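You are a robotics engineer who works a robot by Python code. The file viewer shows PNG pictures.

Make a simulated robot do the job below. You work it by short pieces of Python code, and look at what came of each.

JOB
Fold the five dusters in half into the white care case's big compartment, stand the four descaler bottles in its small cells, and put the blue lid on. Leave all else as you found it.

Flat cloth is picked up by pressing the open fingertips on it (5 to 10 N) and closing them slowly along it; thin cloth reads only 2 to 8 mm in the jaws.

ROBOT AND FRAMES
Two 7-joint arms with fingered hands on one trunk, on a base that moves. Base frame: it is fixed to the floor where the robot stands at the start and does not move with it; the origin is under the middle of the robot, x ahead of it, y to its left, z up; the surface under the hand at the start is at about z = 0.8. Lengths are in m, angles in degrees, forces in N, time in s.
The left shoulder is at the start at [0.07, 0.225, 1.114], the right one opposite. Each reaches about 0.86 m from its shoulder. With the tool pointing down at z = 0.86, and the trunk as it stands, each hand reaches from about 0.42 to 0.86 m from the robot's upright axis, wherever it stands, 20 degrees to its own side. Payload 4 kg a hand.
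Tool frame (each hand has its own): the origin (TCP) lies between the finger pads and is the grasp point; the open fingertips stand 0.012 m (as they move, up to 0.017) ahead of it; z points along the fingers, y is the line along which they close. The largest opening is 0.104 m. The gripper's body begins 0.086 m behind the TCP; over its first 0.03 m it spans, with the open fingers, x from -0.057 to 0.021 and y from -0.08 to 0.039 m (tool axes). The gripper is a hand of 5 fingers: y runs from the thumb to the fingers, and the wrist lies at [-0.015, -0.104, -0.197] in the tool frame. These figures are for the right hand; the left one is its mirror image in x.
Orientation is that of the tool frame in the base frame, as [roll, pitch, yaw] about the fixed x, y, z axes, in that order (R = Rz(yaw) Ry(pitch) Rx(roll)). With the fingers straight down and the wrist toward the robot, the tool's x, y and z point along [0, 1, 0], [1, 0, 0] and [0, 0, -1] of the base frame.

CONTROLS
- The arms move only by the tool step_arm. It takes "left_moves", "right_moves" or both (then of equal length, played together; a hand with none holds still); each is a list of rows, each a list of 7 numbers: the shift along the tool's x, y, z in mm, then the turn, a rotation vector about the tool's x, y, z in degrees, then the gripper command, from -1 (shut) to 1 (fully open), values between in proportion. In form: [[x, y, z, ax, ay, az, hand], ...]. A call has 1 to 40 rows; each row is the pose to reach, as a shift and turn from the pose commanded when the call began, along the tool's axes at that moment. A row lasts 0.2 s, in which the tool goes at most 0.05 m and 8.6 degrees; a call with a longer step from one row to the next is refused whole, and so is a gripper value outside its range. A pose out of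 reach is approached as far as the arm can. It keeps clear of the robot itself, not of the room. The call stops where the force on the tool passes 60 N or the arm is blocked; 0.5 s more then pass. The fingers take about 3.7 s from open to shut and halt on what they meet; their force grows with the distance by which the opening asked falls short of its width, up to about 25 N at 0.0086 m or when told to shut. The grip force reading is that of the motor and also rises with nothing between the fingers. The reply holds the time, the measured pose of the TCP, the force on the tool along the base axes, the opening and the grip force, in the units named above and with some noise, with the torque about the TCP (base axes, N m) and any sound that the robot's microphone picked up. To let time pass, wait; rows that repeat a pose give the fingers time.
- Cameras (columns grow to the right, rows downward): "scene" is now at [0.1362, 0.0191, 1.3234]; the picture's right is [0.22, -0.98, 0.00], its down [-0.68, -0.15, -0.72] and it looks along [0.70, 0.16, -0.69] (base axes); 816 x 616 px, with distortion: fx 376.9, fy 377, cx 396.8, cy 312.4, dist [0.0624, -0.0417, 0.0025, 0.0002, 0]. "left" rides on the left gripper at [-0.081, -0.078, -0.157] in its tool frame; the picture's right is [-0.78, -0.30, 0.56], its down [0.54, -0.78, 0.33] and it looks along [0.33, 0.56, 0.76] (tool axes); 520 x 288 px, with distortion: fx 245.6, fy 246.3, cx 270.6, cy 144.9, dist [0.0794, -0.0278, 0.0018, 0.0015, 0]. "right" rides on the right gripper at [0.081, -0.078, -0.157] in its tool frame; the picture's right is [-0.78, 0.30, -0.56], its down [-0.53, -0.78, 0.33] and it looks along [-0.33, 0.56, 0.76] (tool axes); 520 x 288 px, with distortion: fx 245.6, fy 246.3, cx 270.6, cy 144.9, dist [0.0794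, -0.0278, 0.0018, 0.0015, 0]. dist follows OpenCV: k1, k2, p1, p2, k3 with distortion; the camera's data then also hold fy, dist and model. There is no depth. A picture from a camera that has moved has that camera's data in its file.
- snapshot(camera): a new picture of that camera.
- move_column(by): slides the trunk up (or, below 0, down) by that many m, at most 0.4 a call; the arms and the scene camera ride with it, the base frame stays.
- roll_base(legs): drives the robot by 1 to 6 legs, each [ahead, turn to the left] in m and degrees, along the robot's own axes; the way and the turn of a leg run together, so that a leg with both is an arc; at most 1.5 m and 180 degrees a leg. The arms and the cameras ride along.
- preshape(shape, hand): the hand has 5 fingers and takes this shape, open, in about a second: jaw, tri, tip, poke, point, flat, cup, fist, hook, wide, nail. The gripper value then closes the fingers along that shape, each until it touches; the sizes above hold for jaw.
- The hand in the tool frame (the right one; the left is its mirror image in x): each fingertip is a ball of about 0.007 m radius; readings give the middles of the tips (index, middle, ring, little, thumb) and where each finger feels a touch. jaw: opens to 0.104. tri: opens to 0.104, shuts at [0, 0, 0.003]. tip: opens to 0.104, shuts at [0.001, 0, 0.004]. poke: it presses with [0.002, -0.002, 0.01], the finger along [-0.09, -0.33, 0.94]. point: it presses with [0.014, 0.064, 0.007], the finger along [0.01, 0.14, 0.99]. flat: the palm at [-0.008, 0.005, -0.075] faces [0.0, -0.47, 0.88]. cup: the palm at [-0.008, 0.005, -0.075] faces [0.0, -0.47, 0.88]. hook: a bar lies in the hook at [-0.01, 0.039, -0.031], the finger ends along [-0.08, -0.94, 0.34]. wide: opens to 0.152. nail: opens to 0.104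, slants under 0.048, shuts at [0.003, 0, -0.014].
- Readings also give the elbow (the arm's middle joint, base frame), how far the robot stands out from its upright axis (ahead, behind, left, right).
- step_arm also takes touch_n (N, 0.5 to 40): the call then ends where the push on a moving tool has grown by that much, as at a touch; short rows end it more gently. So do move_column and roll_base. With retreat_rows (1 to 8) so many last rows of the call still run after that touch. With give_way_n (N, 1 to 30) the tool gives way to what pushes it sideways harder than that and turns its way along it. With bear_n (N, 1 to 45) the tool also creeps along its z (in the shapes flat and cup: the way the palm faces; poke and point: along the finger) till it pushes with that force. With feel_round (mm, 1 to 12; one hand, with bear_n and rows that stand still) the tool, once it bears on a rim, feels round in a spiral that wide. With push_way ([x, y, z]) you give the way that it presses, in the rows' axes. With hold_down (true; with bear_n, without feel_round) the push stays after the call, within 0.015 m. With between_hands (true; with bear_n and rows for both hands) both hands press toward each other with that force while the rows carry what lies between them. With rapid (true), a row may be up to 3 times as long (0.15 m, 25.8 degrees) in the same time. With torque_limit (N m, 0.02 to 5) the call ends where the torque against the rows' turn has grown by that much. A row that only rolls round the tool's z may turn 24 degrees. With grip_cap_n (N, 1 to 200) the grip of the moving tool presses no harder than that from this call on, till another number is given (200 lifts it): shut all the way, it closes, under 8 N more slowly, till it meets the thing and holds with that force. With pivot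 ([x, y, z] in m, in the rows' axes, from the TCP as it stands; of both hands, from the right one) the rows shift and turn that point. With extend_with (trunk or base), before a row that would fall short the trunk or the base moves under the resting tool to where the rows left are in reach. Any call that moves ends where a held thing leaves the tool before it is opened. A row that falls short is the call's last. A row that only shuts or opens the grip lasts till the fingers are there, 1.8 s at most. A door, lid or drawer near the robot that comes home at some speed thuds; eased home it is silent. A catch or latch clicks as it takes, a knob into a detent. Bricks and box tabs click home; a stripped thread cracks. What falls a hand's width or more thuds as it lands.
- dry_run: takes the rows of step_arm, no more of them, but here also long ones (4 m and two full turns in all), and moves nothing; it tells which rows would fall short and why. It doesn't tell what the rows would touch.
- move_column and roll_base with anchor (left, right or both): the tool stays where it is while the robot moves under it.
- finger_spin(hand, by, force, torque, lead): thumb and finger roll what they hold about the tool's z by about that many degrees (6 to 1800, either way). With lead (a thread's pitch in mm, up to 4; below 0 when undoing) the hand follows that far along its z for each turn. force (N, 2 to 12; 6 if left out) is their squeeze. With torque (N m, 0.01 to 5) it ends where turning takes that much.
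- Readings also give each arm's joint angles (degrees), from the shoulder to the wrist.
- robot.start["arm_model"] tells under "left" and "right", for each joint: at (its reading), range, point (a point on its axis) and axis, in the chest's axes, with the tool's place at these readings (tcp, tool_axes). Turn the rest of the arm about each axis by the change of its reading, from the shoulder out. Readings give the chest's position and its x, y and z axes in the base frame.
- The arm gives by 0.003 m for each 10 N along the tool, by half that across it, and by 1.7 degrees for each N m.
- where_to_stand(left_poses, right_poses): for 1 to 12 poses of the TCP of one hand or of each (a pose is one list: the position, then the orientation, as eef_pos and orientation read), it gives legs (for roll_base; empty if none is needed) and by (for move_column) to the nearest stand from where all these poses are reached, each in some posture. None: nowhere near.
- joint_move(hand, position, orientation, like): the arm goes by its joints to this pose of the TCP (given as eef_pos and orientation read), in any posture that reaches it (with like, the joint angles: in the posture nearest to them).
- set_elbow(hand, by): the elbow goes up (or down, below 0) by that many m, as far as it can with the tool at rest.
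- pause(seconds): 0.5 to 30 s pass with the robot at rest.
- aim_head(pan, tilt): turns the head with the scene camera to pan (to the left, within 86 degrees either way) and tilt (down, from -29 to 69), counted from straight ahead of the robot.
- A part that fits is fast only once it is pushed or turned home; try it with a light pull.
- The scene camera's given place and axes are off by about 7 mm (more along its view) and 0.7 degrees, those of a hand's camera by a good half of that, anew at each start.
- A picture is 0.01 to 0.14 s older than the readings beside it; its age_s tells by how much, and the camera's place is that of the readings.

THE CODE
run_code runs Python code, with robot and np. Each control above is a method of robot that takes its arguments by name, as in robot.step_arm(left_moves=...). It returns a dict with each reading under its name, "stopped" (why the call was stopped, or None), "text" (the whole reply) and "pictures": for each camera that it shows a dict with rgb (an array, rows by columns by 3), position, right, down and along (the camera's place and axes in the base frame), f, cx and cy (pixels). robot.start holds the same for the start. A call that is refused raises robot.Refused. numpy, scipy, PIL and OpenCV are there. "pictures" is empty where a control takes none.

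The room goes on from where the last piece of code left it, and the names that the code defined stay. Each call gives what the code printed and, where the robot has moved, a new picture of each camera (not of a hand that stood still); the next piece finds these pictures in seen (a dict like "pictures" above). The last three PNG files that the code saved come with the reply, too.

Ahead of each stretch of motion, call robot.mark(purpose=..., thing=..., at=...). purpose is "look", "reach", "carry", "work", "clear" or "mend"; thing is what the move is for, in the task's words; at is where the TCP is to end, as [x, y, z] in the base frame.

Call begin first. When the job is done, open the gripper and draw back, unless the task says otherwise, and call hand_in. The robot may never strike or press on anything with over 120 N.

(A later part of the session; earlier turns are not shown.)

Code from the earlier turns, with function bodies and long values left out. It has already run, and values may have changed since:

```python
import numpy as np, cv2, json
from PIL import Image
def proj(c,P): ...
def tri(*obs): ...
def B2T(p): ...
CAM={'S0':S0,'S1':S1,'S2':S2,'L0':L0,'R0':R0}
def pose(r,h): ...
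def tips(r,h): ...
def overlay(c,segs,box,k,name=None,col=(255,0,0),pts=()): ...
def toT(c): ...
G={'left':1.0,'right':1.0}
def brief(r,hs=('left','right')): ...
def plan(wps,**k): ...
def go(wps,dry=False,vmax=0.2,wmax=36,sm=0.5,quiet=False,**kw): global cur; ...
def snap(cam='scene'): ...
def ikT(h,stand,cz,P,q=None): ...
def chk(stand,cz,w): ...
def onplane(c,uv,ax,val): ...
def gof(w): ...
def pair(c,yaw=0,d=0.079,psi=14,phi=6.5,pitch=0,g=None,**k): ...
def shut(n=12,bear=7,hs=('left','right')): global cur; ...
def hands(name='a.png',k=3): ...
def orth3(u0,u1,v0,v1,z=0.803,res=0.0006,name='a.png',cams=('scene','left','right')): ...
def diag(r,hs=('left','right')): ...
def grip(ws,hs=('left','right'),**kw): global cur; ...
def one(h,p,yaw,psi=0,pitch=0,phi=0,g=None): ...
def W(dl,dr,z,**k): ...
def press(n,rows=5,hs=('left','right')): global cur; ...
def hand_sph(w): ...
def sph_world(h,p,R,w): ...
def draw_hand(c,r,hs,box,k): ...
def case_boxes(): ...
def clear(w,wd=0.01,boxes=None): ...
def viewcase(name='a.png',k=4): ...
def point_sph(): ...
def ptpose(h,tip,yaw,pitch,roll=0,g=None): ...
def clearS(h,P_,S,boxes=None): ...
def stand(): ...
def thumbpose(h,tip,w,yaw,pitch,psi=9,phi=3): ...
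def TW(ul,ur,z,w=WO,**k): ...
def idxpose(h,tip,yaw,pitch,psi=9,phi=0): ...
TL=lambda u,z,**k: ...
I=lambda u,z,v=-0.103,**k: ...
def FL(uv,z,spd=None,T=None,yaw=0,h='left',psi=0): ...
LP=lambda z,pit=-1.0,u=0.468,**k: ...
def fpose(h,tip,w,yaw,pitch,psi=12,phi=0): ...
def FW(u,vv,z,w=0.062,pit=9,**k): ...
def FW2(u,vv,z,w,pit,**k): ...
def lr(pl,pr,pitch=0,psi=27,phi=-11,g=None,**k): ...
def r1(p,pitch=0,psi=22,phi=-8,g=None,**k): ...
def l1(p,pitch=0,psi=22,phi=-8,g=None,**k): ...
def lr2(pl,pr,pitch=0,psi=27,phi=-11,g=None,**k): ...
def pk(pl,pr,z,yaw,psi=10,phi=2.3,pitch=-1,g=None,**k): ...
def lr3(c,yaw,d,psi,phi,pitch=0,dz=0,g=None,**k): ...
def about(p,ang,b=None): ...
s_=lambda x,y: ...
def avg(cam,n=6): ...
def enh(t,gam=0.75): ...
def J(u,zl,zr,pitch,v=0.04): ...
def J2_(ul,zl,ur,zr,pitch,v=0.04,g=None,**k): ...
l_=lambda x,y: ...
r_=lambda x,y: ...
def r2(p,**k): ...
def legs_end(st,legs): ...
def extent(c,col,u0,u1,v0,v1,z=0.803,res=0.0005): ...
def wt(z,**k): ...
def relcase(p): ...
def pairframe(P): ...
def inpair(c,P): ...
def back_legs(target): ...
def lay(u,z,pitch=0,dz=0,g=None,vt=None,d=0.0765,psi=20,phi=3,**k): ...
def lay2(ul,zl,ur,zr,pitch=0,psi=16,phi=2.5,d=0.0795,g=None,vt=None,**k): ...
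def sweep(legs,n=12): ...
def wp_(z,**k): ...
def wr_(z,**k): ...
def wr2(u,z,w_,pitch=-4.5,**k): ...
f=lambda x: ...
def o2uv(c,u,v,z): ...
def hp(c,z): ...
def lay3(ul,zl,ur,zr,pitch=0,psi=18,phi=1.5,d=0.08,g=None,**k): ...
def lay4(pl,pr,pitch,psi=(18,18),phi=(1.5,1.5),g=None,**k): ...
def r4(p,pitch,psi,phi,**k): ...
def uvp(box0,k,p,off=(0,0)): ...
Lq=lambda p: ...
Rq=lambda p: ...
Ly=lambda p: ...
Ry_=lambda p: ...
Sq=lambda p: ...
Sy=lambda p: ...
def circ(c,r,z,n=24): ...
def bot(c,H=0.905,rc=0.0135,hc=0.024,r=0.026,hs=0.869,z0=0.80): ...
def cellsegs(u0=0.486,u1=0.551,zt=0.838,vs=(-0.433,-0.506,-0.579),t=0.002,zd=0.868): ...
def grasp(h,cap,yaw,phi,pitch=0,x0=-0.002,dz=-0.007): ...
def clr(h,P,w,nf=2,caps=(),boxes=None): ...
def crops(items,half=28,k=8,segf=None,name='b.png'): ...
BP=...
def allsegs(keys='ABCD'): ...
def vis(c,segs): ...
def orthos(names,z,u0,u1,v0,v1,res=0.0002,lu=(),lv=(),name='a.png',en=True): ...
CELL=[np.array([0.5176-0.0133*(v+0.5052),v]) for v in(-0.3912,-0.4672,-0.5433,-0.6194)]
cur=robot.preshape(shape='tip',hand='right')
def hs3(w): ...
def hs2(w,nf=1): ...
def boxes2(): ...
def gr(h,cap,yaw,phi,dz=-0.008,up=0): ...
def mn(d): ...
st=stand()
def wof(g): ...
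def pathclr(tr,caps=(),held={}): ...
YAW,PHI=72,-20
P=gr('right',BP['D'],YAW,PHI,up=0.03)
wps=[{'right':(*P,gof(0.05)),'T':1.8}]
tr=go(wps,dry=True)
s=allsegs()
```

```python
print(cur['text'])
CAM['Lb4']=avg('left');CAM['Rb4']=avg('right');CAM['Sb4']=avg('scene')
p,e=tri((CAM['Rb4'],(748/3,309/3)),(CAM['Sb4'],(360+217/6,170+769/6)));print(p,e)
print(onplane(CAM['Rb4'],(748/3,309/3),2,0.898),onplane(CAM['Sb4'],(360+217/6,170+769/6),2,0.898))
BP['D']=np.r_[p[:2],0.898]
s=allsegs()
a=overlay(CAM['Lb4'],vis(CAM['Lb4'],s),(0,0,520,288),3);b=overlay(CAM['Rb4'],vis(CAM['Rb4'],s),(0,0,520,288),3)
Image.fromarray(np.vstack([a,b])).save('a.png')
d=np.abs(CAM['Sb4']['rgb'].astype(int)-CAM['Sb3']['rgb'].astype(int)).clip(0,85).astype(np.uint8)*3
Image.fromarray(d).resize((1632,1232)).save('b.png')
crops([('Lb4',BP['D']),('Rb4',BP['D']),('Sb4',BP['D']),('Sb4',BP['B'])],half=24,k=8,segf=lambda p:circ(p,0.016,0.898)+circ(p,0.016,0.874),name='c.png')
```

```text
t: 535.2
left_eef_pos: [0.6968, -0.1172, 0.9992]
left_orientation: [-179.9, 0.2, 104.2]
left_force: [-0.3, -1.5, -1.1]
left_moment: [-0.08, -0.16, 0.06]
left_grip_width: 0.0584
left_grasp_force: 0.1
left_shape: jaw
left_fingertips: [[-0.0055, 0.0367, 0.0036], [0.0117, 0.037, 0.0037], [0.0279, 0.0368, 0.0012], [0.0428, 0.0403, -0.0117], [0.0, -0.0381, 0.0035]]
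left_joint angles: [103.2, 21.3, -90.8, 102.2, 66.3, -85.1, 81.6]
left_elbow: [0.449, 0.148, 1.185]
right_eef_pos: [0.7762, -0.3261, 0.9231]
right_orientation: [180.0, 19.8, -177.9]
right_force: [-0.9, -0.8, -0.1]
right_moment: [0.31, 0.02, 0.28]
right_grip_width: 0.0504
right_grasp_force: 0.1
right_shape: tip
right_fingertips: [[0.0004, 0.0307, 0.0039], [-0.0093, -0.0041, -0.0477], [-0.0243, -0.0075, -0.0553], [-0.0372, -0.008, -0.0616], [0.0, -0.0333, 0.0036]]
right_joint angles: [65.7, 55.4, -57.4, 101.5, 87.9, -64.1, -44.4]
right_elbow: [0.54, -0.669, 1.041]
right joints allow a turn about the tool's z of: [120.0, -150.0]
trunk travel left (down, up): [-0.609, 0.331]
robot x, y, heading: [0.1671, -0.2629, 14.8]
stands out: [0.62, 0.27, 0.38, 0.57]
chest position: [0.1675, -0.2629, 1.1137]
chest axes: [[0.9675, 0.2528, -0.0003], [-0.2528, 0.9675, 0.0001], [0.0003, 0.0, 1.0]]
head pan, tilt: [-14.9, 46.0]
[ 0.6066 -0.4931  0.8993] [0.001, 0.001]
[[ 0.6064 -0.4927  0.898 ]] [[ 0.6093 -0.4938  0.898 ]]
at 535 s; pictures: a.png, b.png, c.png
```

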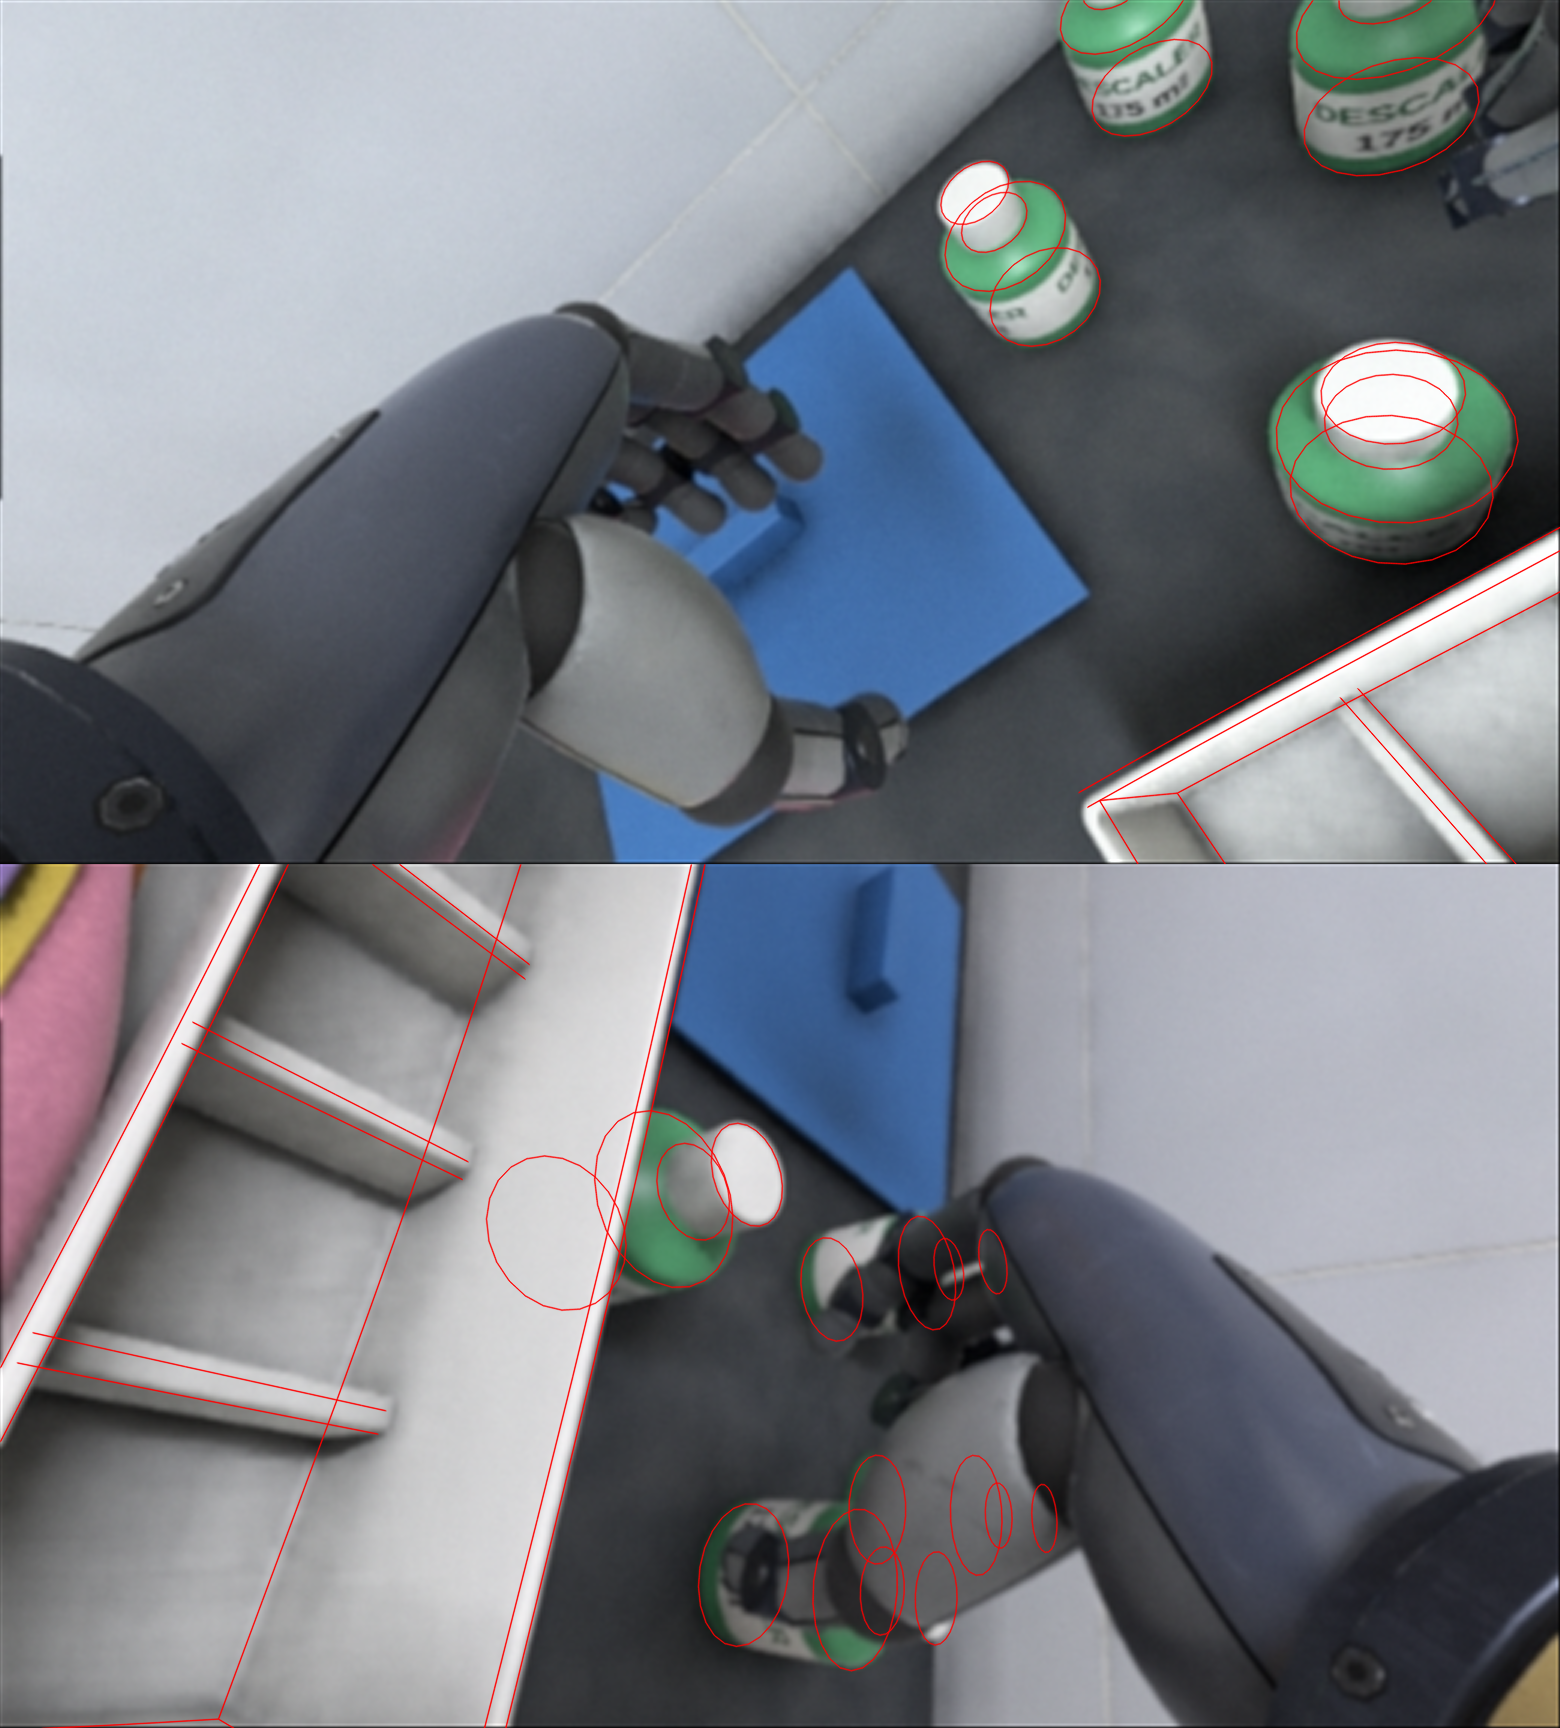

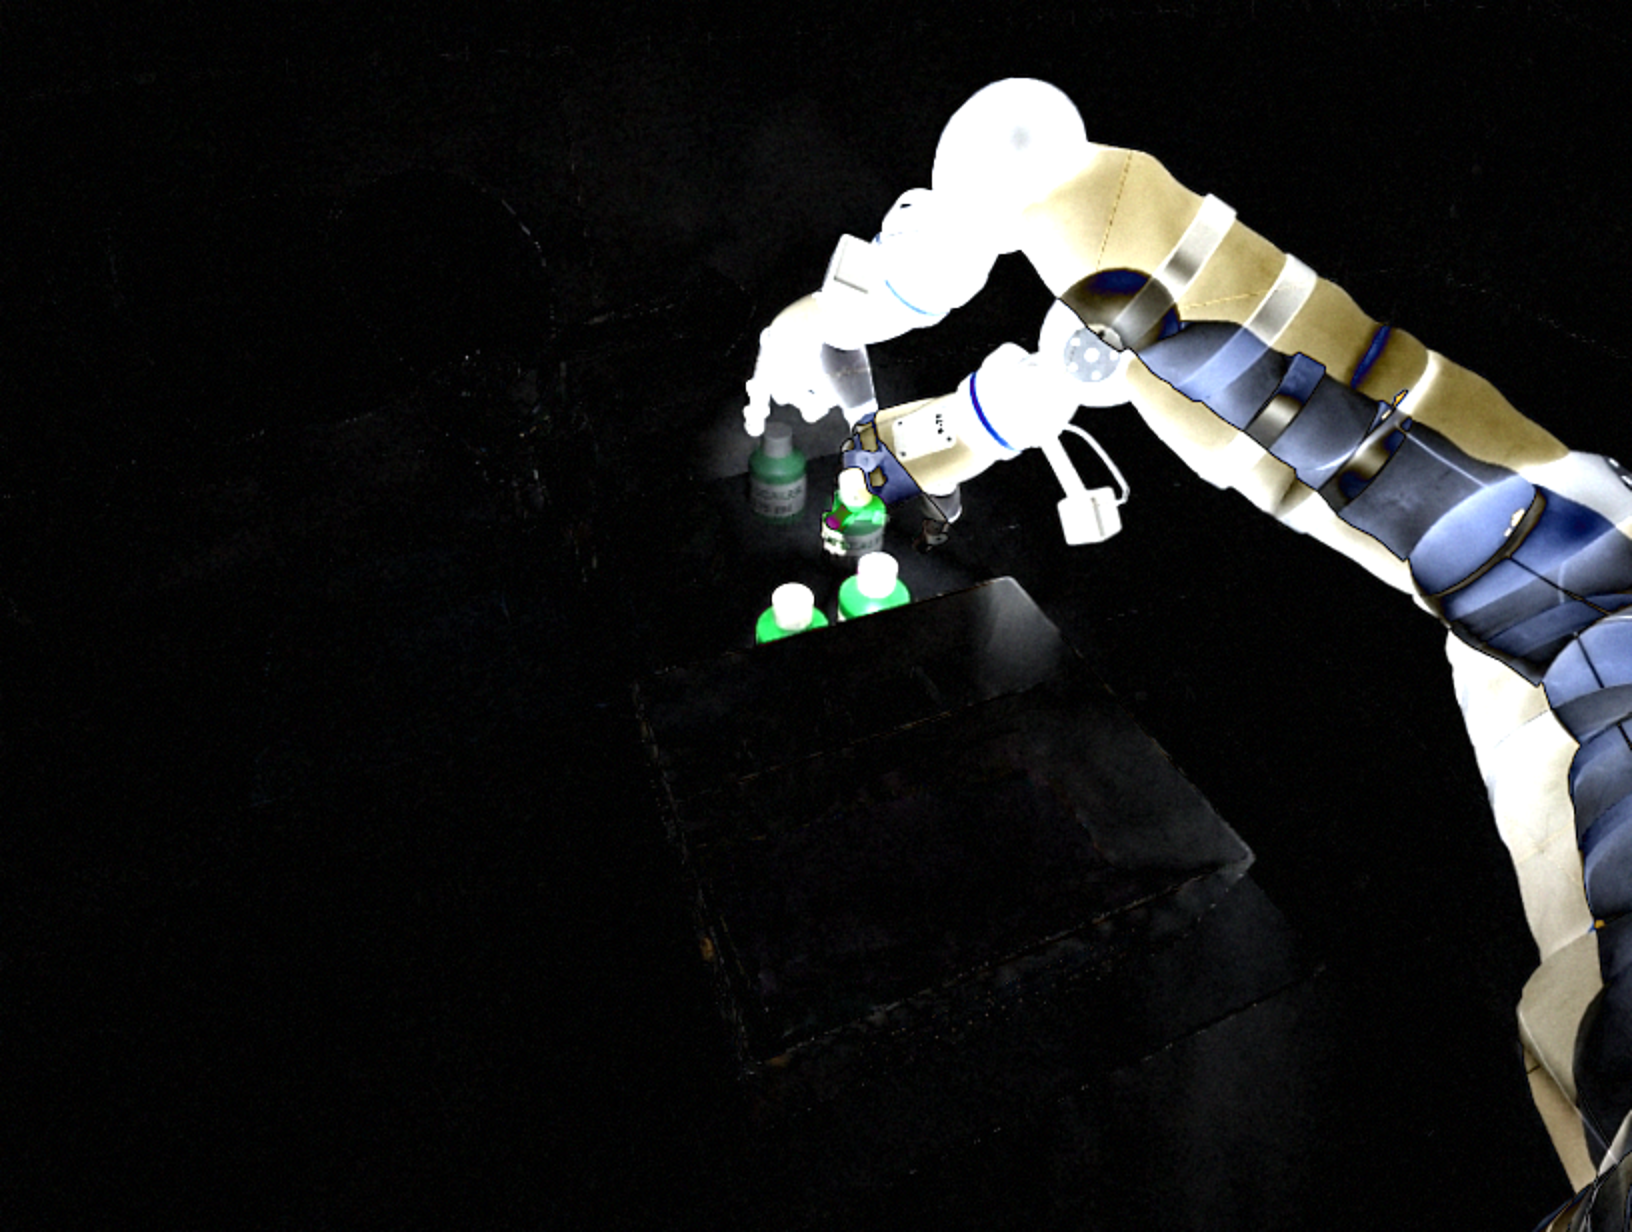

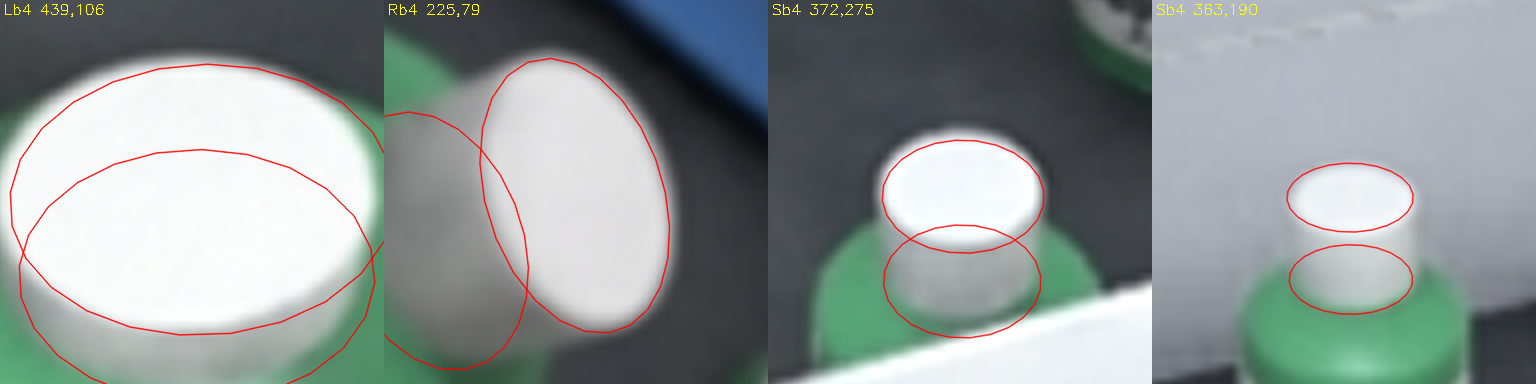

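```python
BP['D']=np.array([0.6072,-0.4925,0.898])
p0,R0=pose(cur,'right')
P=gr('right',BP['D'],YAW,PHI,up=0.024)
wps=[{'right':((p0+P[0])/2+[0,0,0.012],P[1],None)},{'right':(*P,None)}]
tr=go(wps,dry=True);print(pathclr(tr,caps=list(BP.values())))
for c in(1,2):
    w2=[{'right':(*gr('right',BP['D'],YAW,PHI),gof(0.03))},{'right':(*gr('right',BP['D'],YAW,PHI,up=0.13),None)},{'right':(*gr('right',np.r_[CELL[c],0.898],YAW,PHI,up=0.13),None)},{'right':(*gr('right',np.r_[CELL[c],0.902],YAW,PHI),None)}]
    print(c,pathclr(go(wps+w2,dry=True)))
```

```text
5 rows; every row is in reach
right fingertips at the last pose, as now bent (base frame): [[0.738, -0.224, 0.914], [0.73, -0.259, 0.965], [0.743, -0.262, 0.978], [0.752, -0.262, 0.988], [0.74, -0.288, 0.914]]
{'rfar': (23, 4), 'rb3': (13, 3), 'hands': (88, 4)}
14 rows; every row is in reach
right fingertips at the last pose, as now bent (base frame): [[0.645, -0.231, 0.893], [0.637, -0.266, 0.945], [0.649, -0.269, 0.957], [0.658, -0.269, 0.968], [0.647, -0.295, 0.894]]
1 {'rfar': (17, 12), 'rdiv': (27, 13), 'hands': (37, 8)}
15 rows; every row is in reach
right fingertips at the last pose, as now bent (base frame): [[0.672, -0.302, 0.893], [0.664, -0.337, 0.945], [0.676, -0.34, 0.957], [0.685, -0.341, 0.968], [0.674, -0.366, 0.894]]
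2 {'rfar': (16, 13), 'rdiv': (27, 14), 'hands': (63, 7)}
at 535 s; pictures: scene
```

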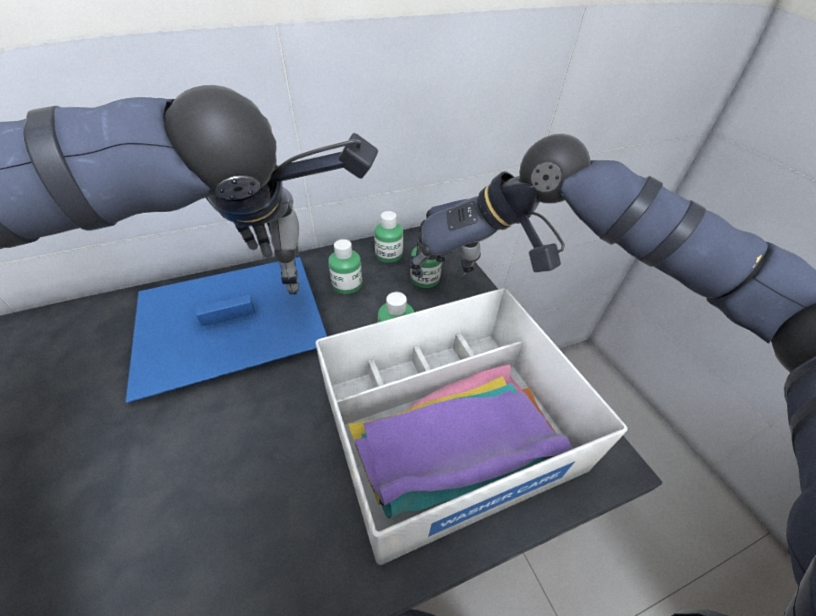

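```python
robot.mark(purpose='reach',thing='first descaler bottle',at=[float(x) for x in gr('right',BP['D'],YAW,PHI)[0]])
go(wps,vmax=0.12)
def look(h,keys='ABCD',extra=[],box=None):
    global LH,LS
    LH=avg(h,4);LS=avg('scene',4);s=allsegs(keys)+extra
    overlay(LH,vis(LH,s),(0,0,520,288),3,'a.png',pts=B2T(tips(cur,h))[[0,4]])
    q=proj(LS,B2T(pose(cur,h)[0]));x,y=int(q[0]),int(q[1])
    overlay(LS,s,box or (x-90,y-60,x+90,y+100),6,'b.png',pts=B2T(tips(cur,h))[[0,4]])
look('right')
```

```text
t 537.1 stopped None base [ 0.067 -0.304] -5.2 chest 1.1131
  right [ 0.6064 -0.4919  0.9174] rpy(T) [-20.3   0.1  72. ] F [ 0.2 -2.5 -0.2] w 0.0488 gf 0.0 q [67.8, 48.5, -62.2, 108.1, 77.6, -63.1, -29.4] elb [ 0.31 -0.79  1.03]
   right joints allow a turn about the tool's z of: [110.0, -140.0]
at 537 s; pictures: scene, right, a.png, b.png
```

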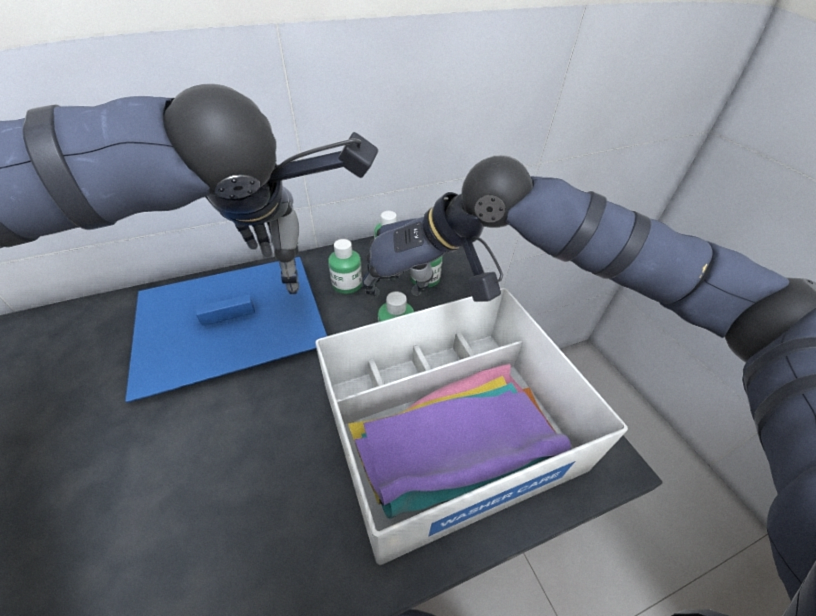

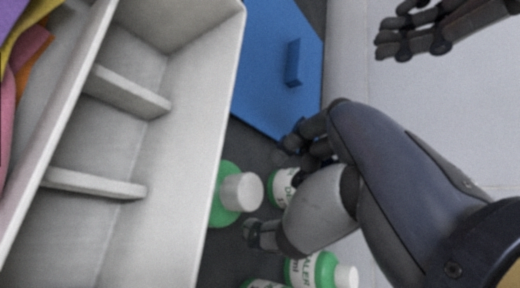

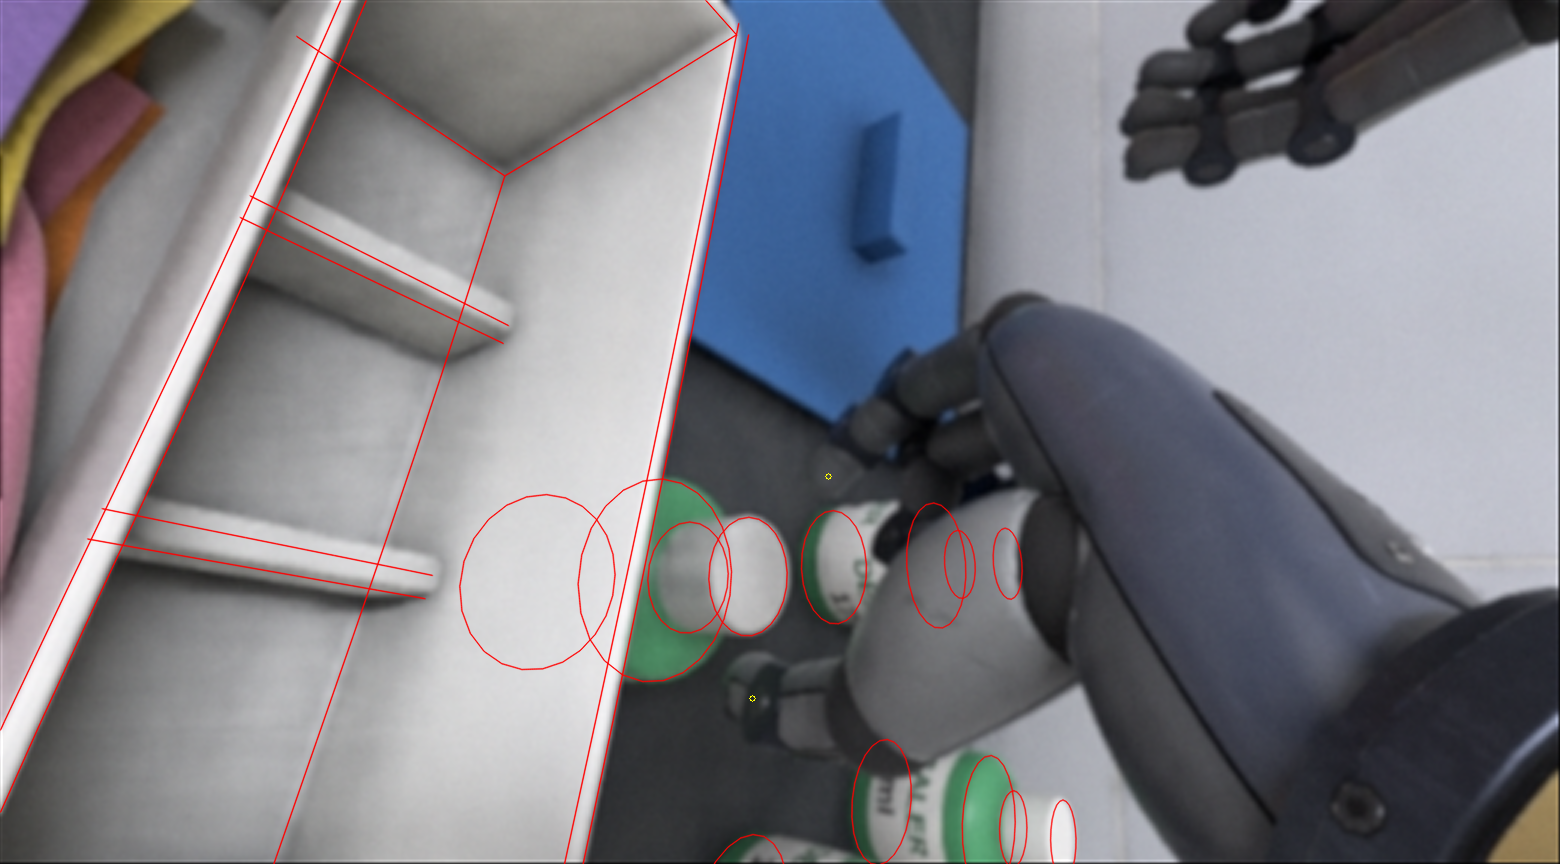

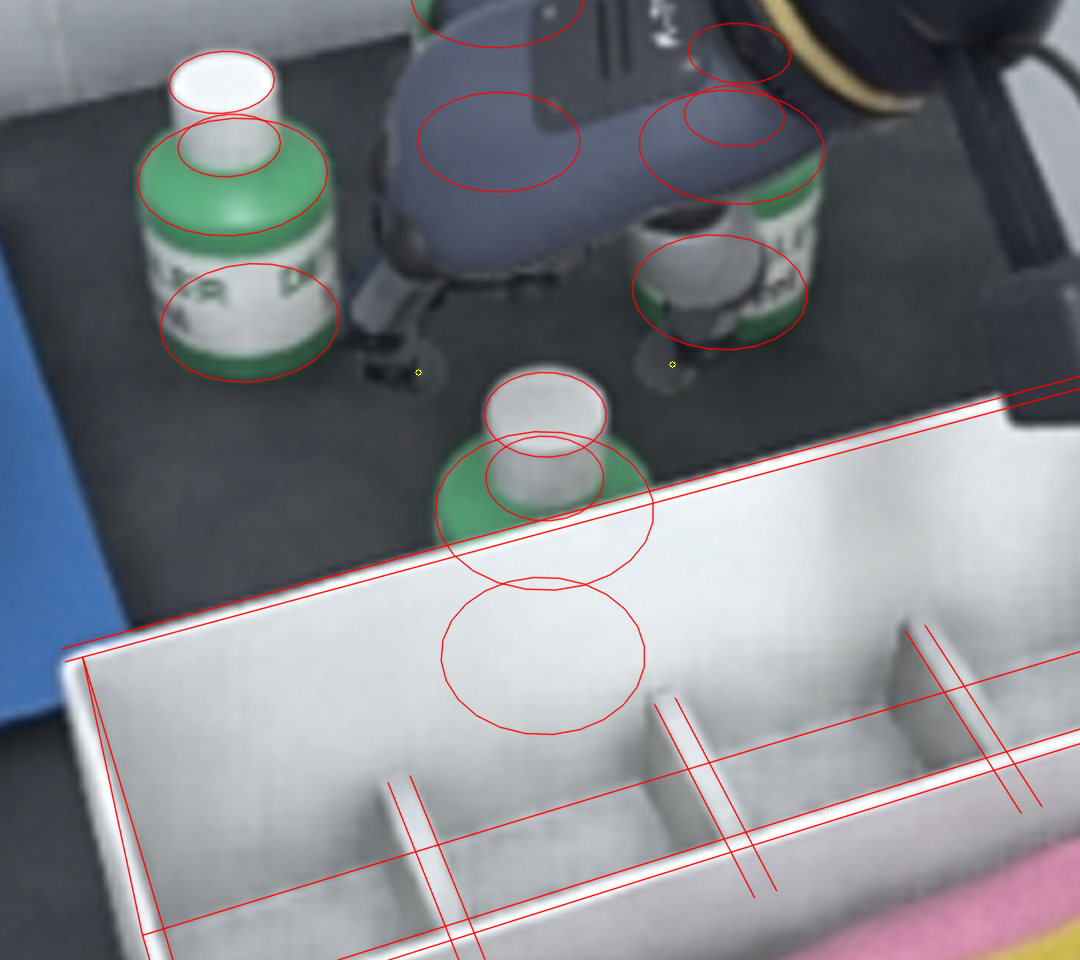

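```python
CAM['Rb5']=LH
def gr(h,cap,yaw,phi,dz=-0.008,up=0):
    p,R=grasp(h,cap,yaw,phi,0,x0=0.0,dz=dz);return p+[0,0,up]+R[:,1]*0.0012,R
BP['D']=np.array([0.6075,-0.4923,0.898])
P=gr('right',BP['D'],YAW,PHI)
go([{'right':(*P,gof(0.046))}],vmax=0.06)
grip([0.036,0.028,0.0],hs=('right',),grip_cap_n=15)
brief(cur,['right']);print(cur['right_fingertips'])
look('right')
```

```text
t 538.5 stopped None base [ 0.067 -0.304] -5.2 chest 1.1131
  right [ 0.6067 -0.4908  0.8929] rpy(T) [-19.8   0.   72.1] F [-2.2 -0.3  0. ] w 0.0456 gf 0.0 q [65.1, 48.3, -63.1, 107.5, 76.1, -60.7, -30.2] elb [ 0.31 -0.79  1.02]
   right joints allow a turn about the tool's z of: [110.0, -130.0]
540.6 None
   right z 0.8931 w 0.0272 gf 14.9 Ftool [ 1.6 -1.7 -1.2] Mtool [-0.07 -0.12 -0.25] tip z [0.89   0.9481 0.9609 0.9706 0.8909] y [ 0.019  -0.0037 -0.0074 -0.0079 -0.0207] [[-0.0007, 0.0152, 0.0041], None, None, None, [-0.0001, -0.0164, 0.0032]]
t 540.6 stopped None base [ 0.067 -0.304] -5.2 chest 1.1131
  right [ 0.6065 -0.4911  0.8931] rpy(T) [-19.8   0.   72.1] F [-2.4 -1.   0.6] w 0.0272 gf 14.9 q [65.2, 48.4, -63.1, 107.5, 76.1, -60.8, -30.2] elb [ 0.31 -0.79  1.02]
   right joints allow a turn about the tool's z of: [110.0, -130.0] | right_touch: [[-0.0007, 0.0152, 0.0041], -, -, -, [-0.0001, -0.0164, 0.0032]]
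[[-0.0001, 0.019, 0.0033], [-0.0082, -0.0037, -0.0555], [-0.0253, -0.0074, -0.0629], [-0.0361, -0.0079, -0.0694], [0.0002, -0.0207, 0.0023]]
at 541 s; pictures: scene, right, a.png, b.png
```

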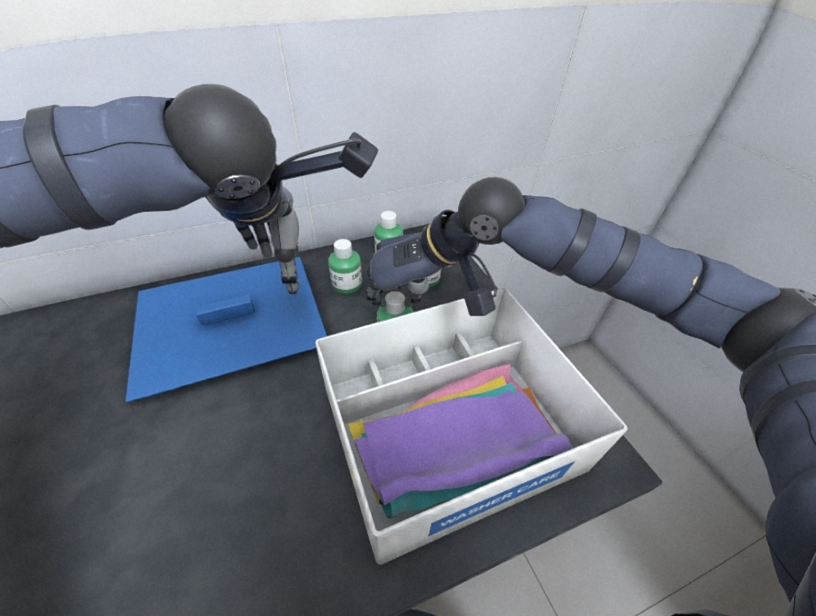

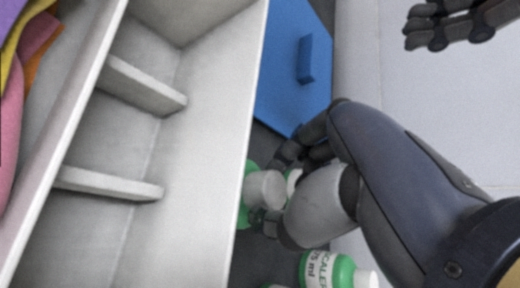

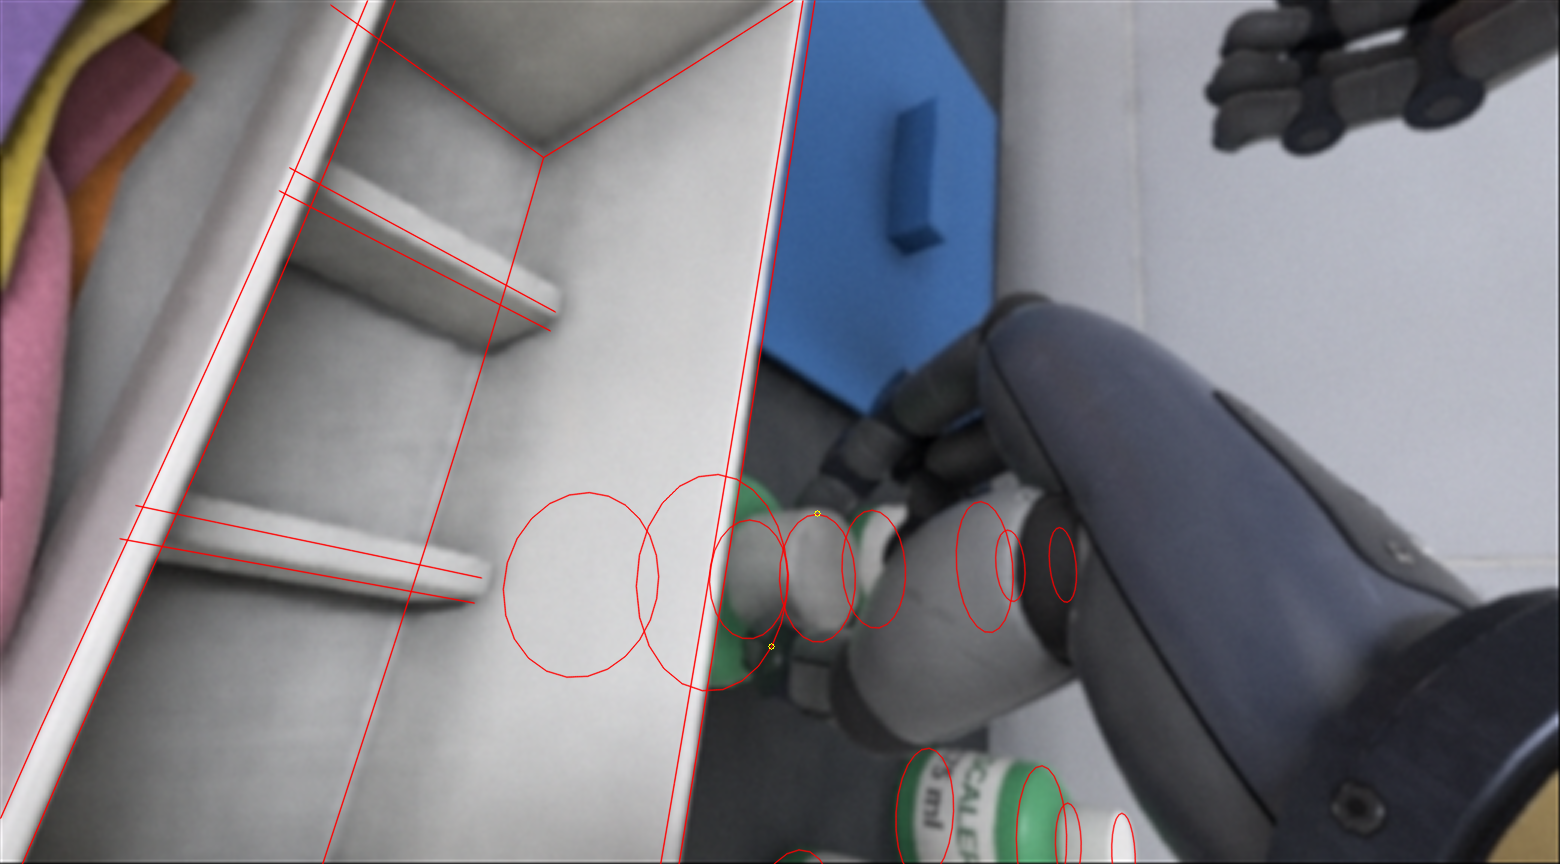

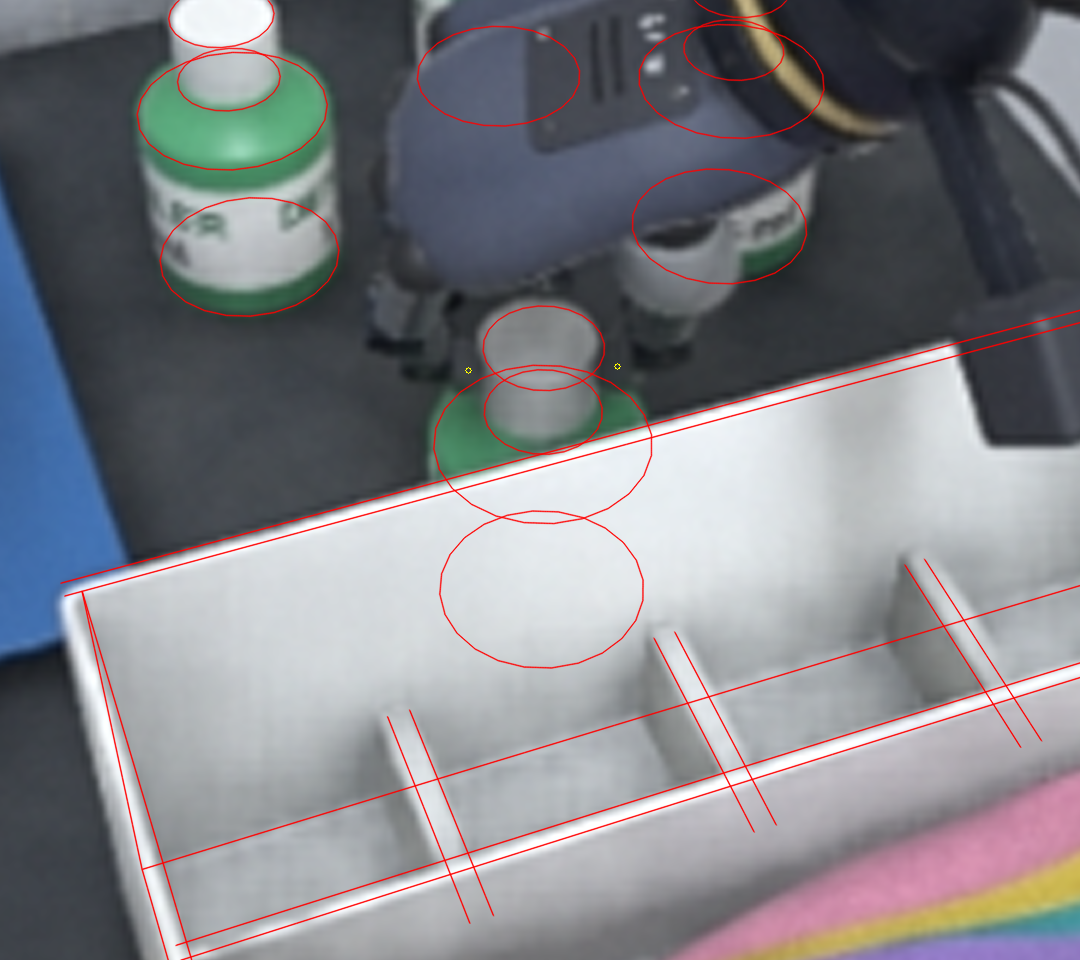

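```python
CAM['Rb6']=LH
orthos(['Rb4','Rb5','Rb6','Lb4'],0.838,0.475,0.565,-0.665,-0.345,lv=(-0.4292,-0.5052,-0.5814),lu=(0.5502,0.485),name='a.png')
orthos(['Rb4','Rb5','Rb6','Rb0','Sb4'],0.868,0.465,0.505,-0.665,-0.345,lv=(-0.357,-0.6535),lu=(0.4833,),name='b.png')
orthos(['Rb4','Rb5','Rb6','Rb1','Lb4'],0.917,0.535,0.575,-0.665,-0.345,lv=(-0.353,-0.6575),lu=(0.554,),name='c.png')
print([np.round(CAM[n]['position'],3) for n in('Rb4','Rb5','Rb6','Rb1','Lb4','Rb0')])
```

```text
[array([ 0.469, -0.606,  1.046]), array([ 0.456, -0.526,  1.039]), array([ 0.457, -0.526,  1.016]), array([ 0.541, -0.492,  1.16 ]), array([ 0.529, -0.421,  1.158]), array([ 0.32 , -0.548,  1.16 ])]
at 541 s; pictures: a.png, b.png, c.png
```

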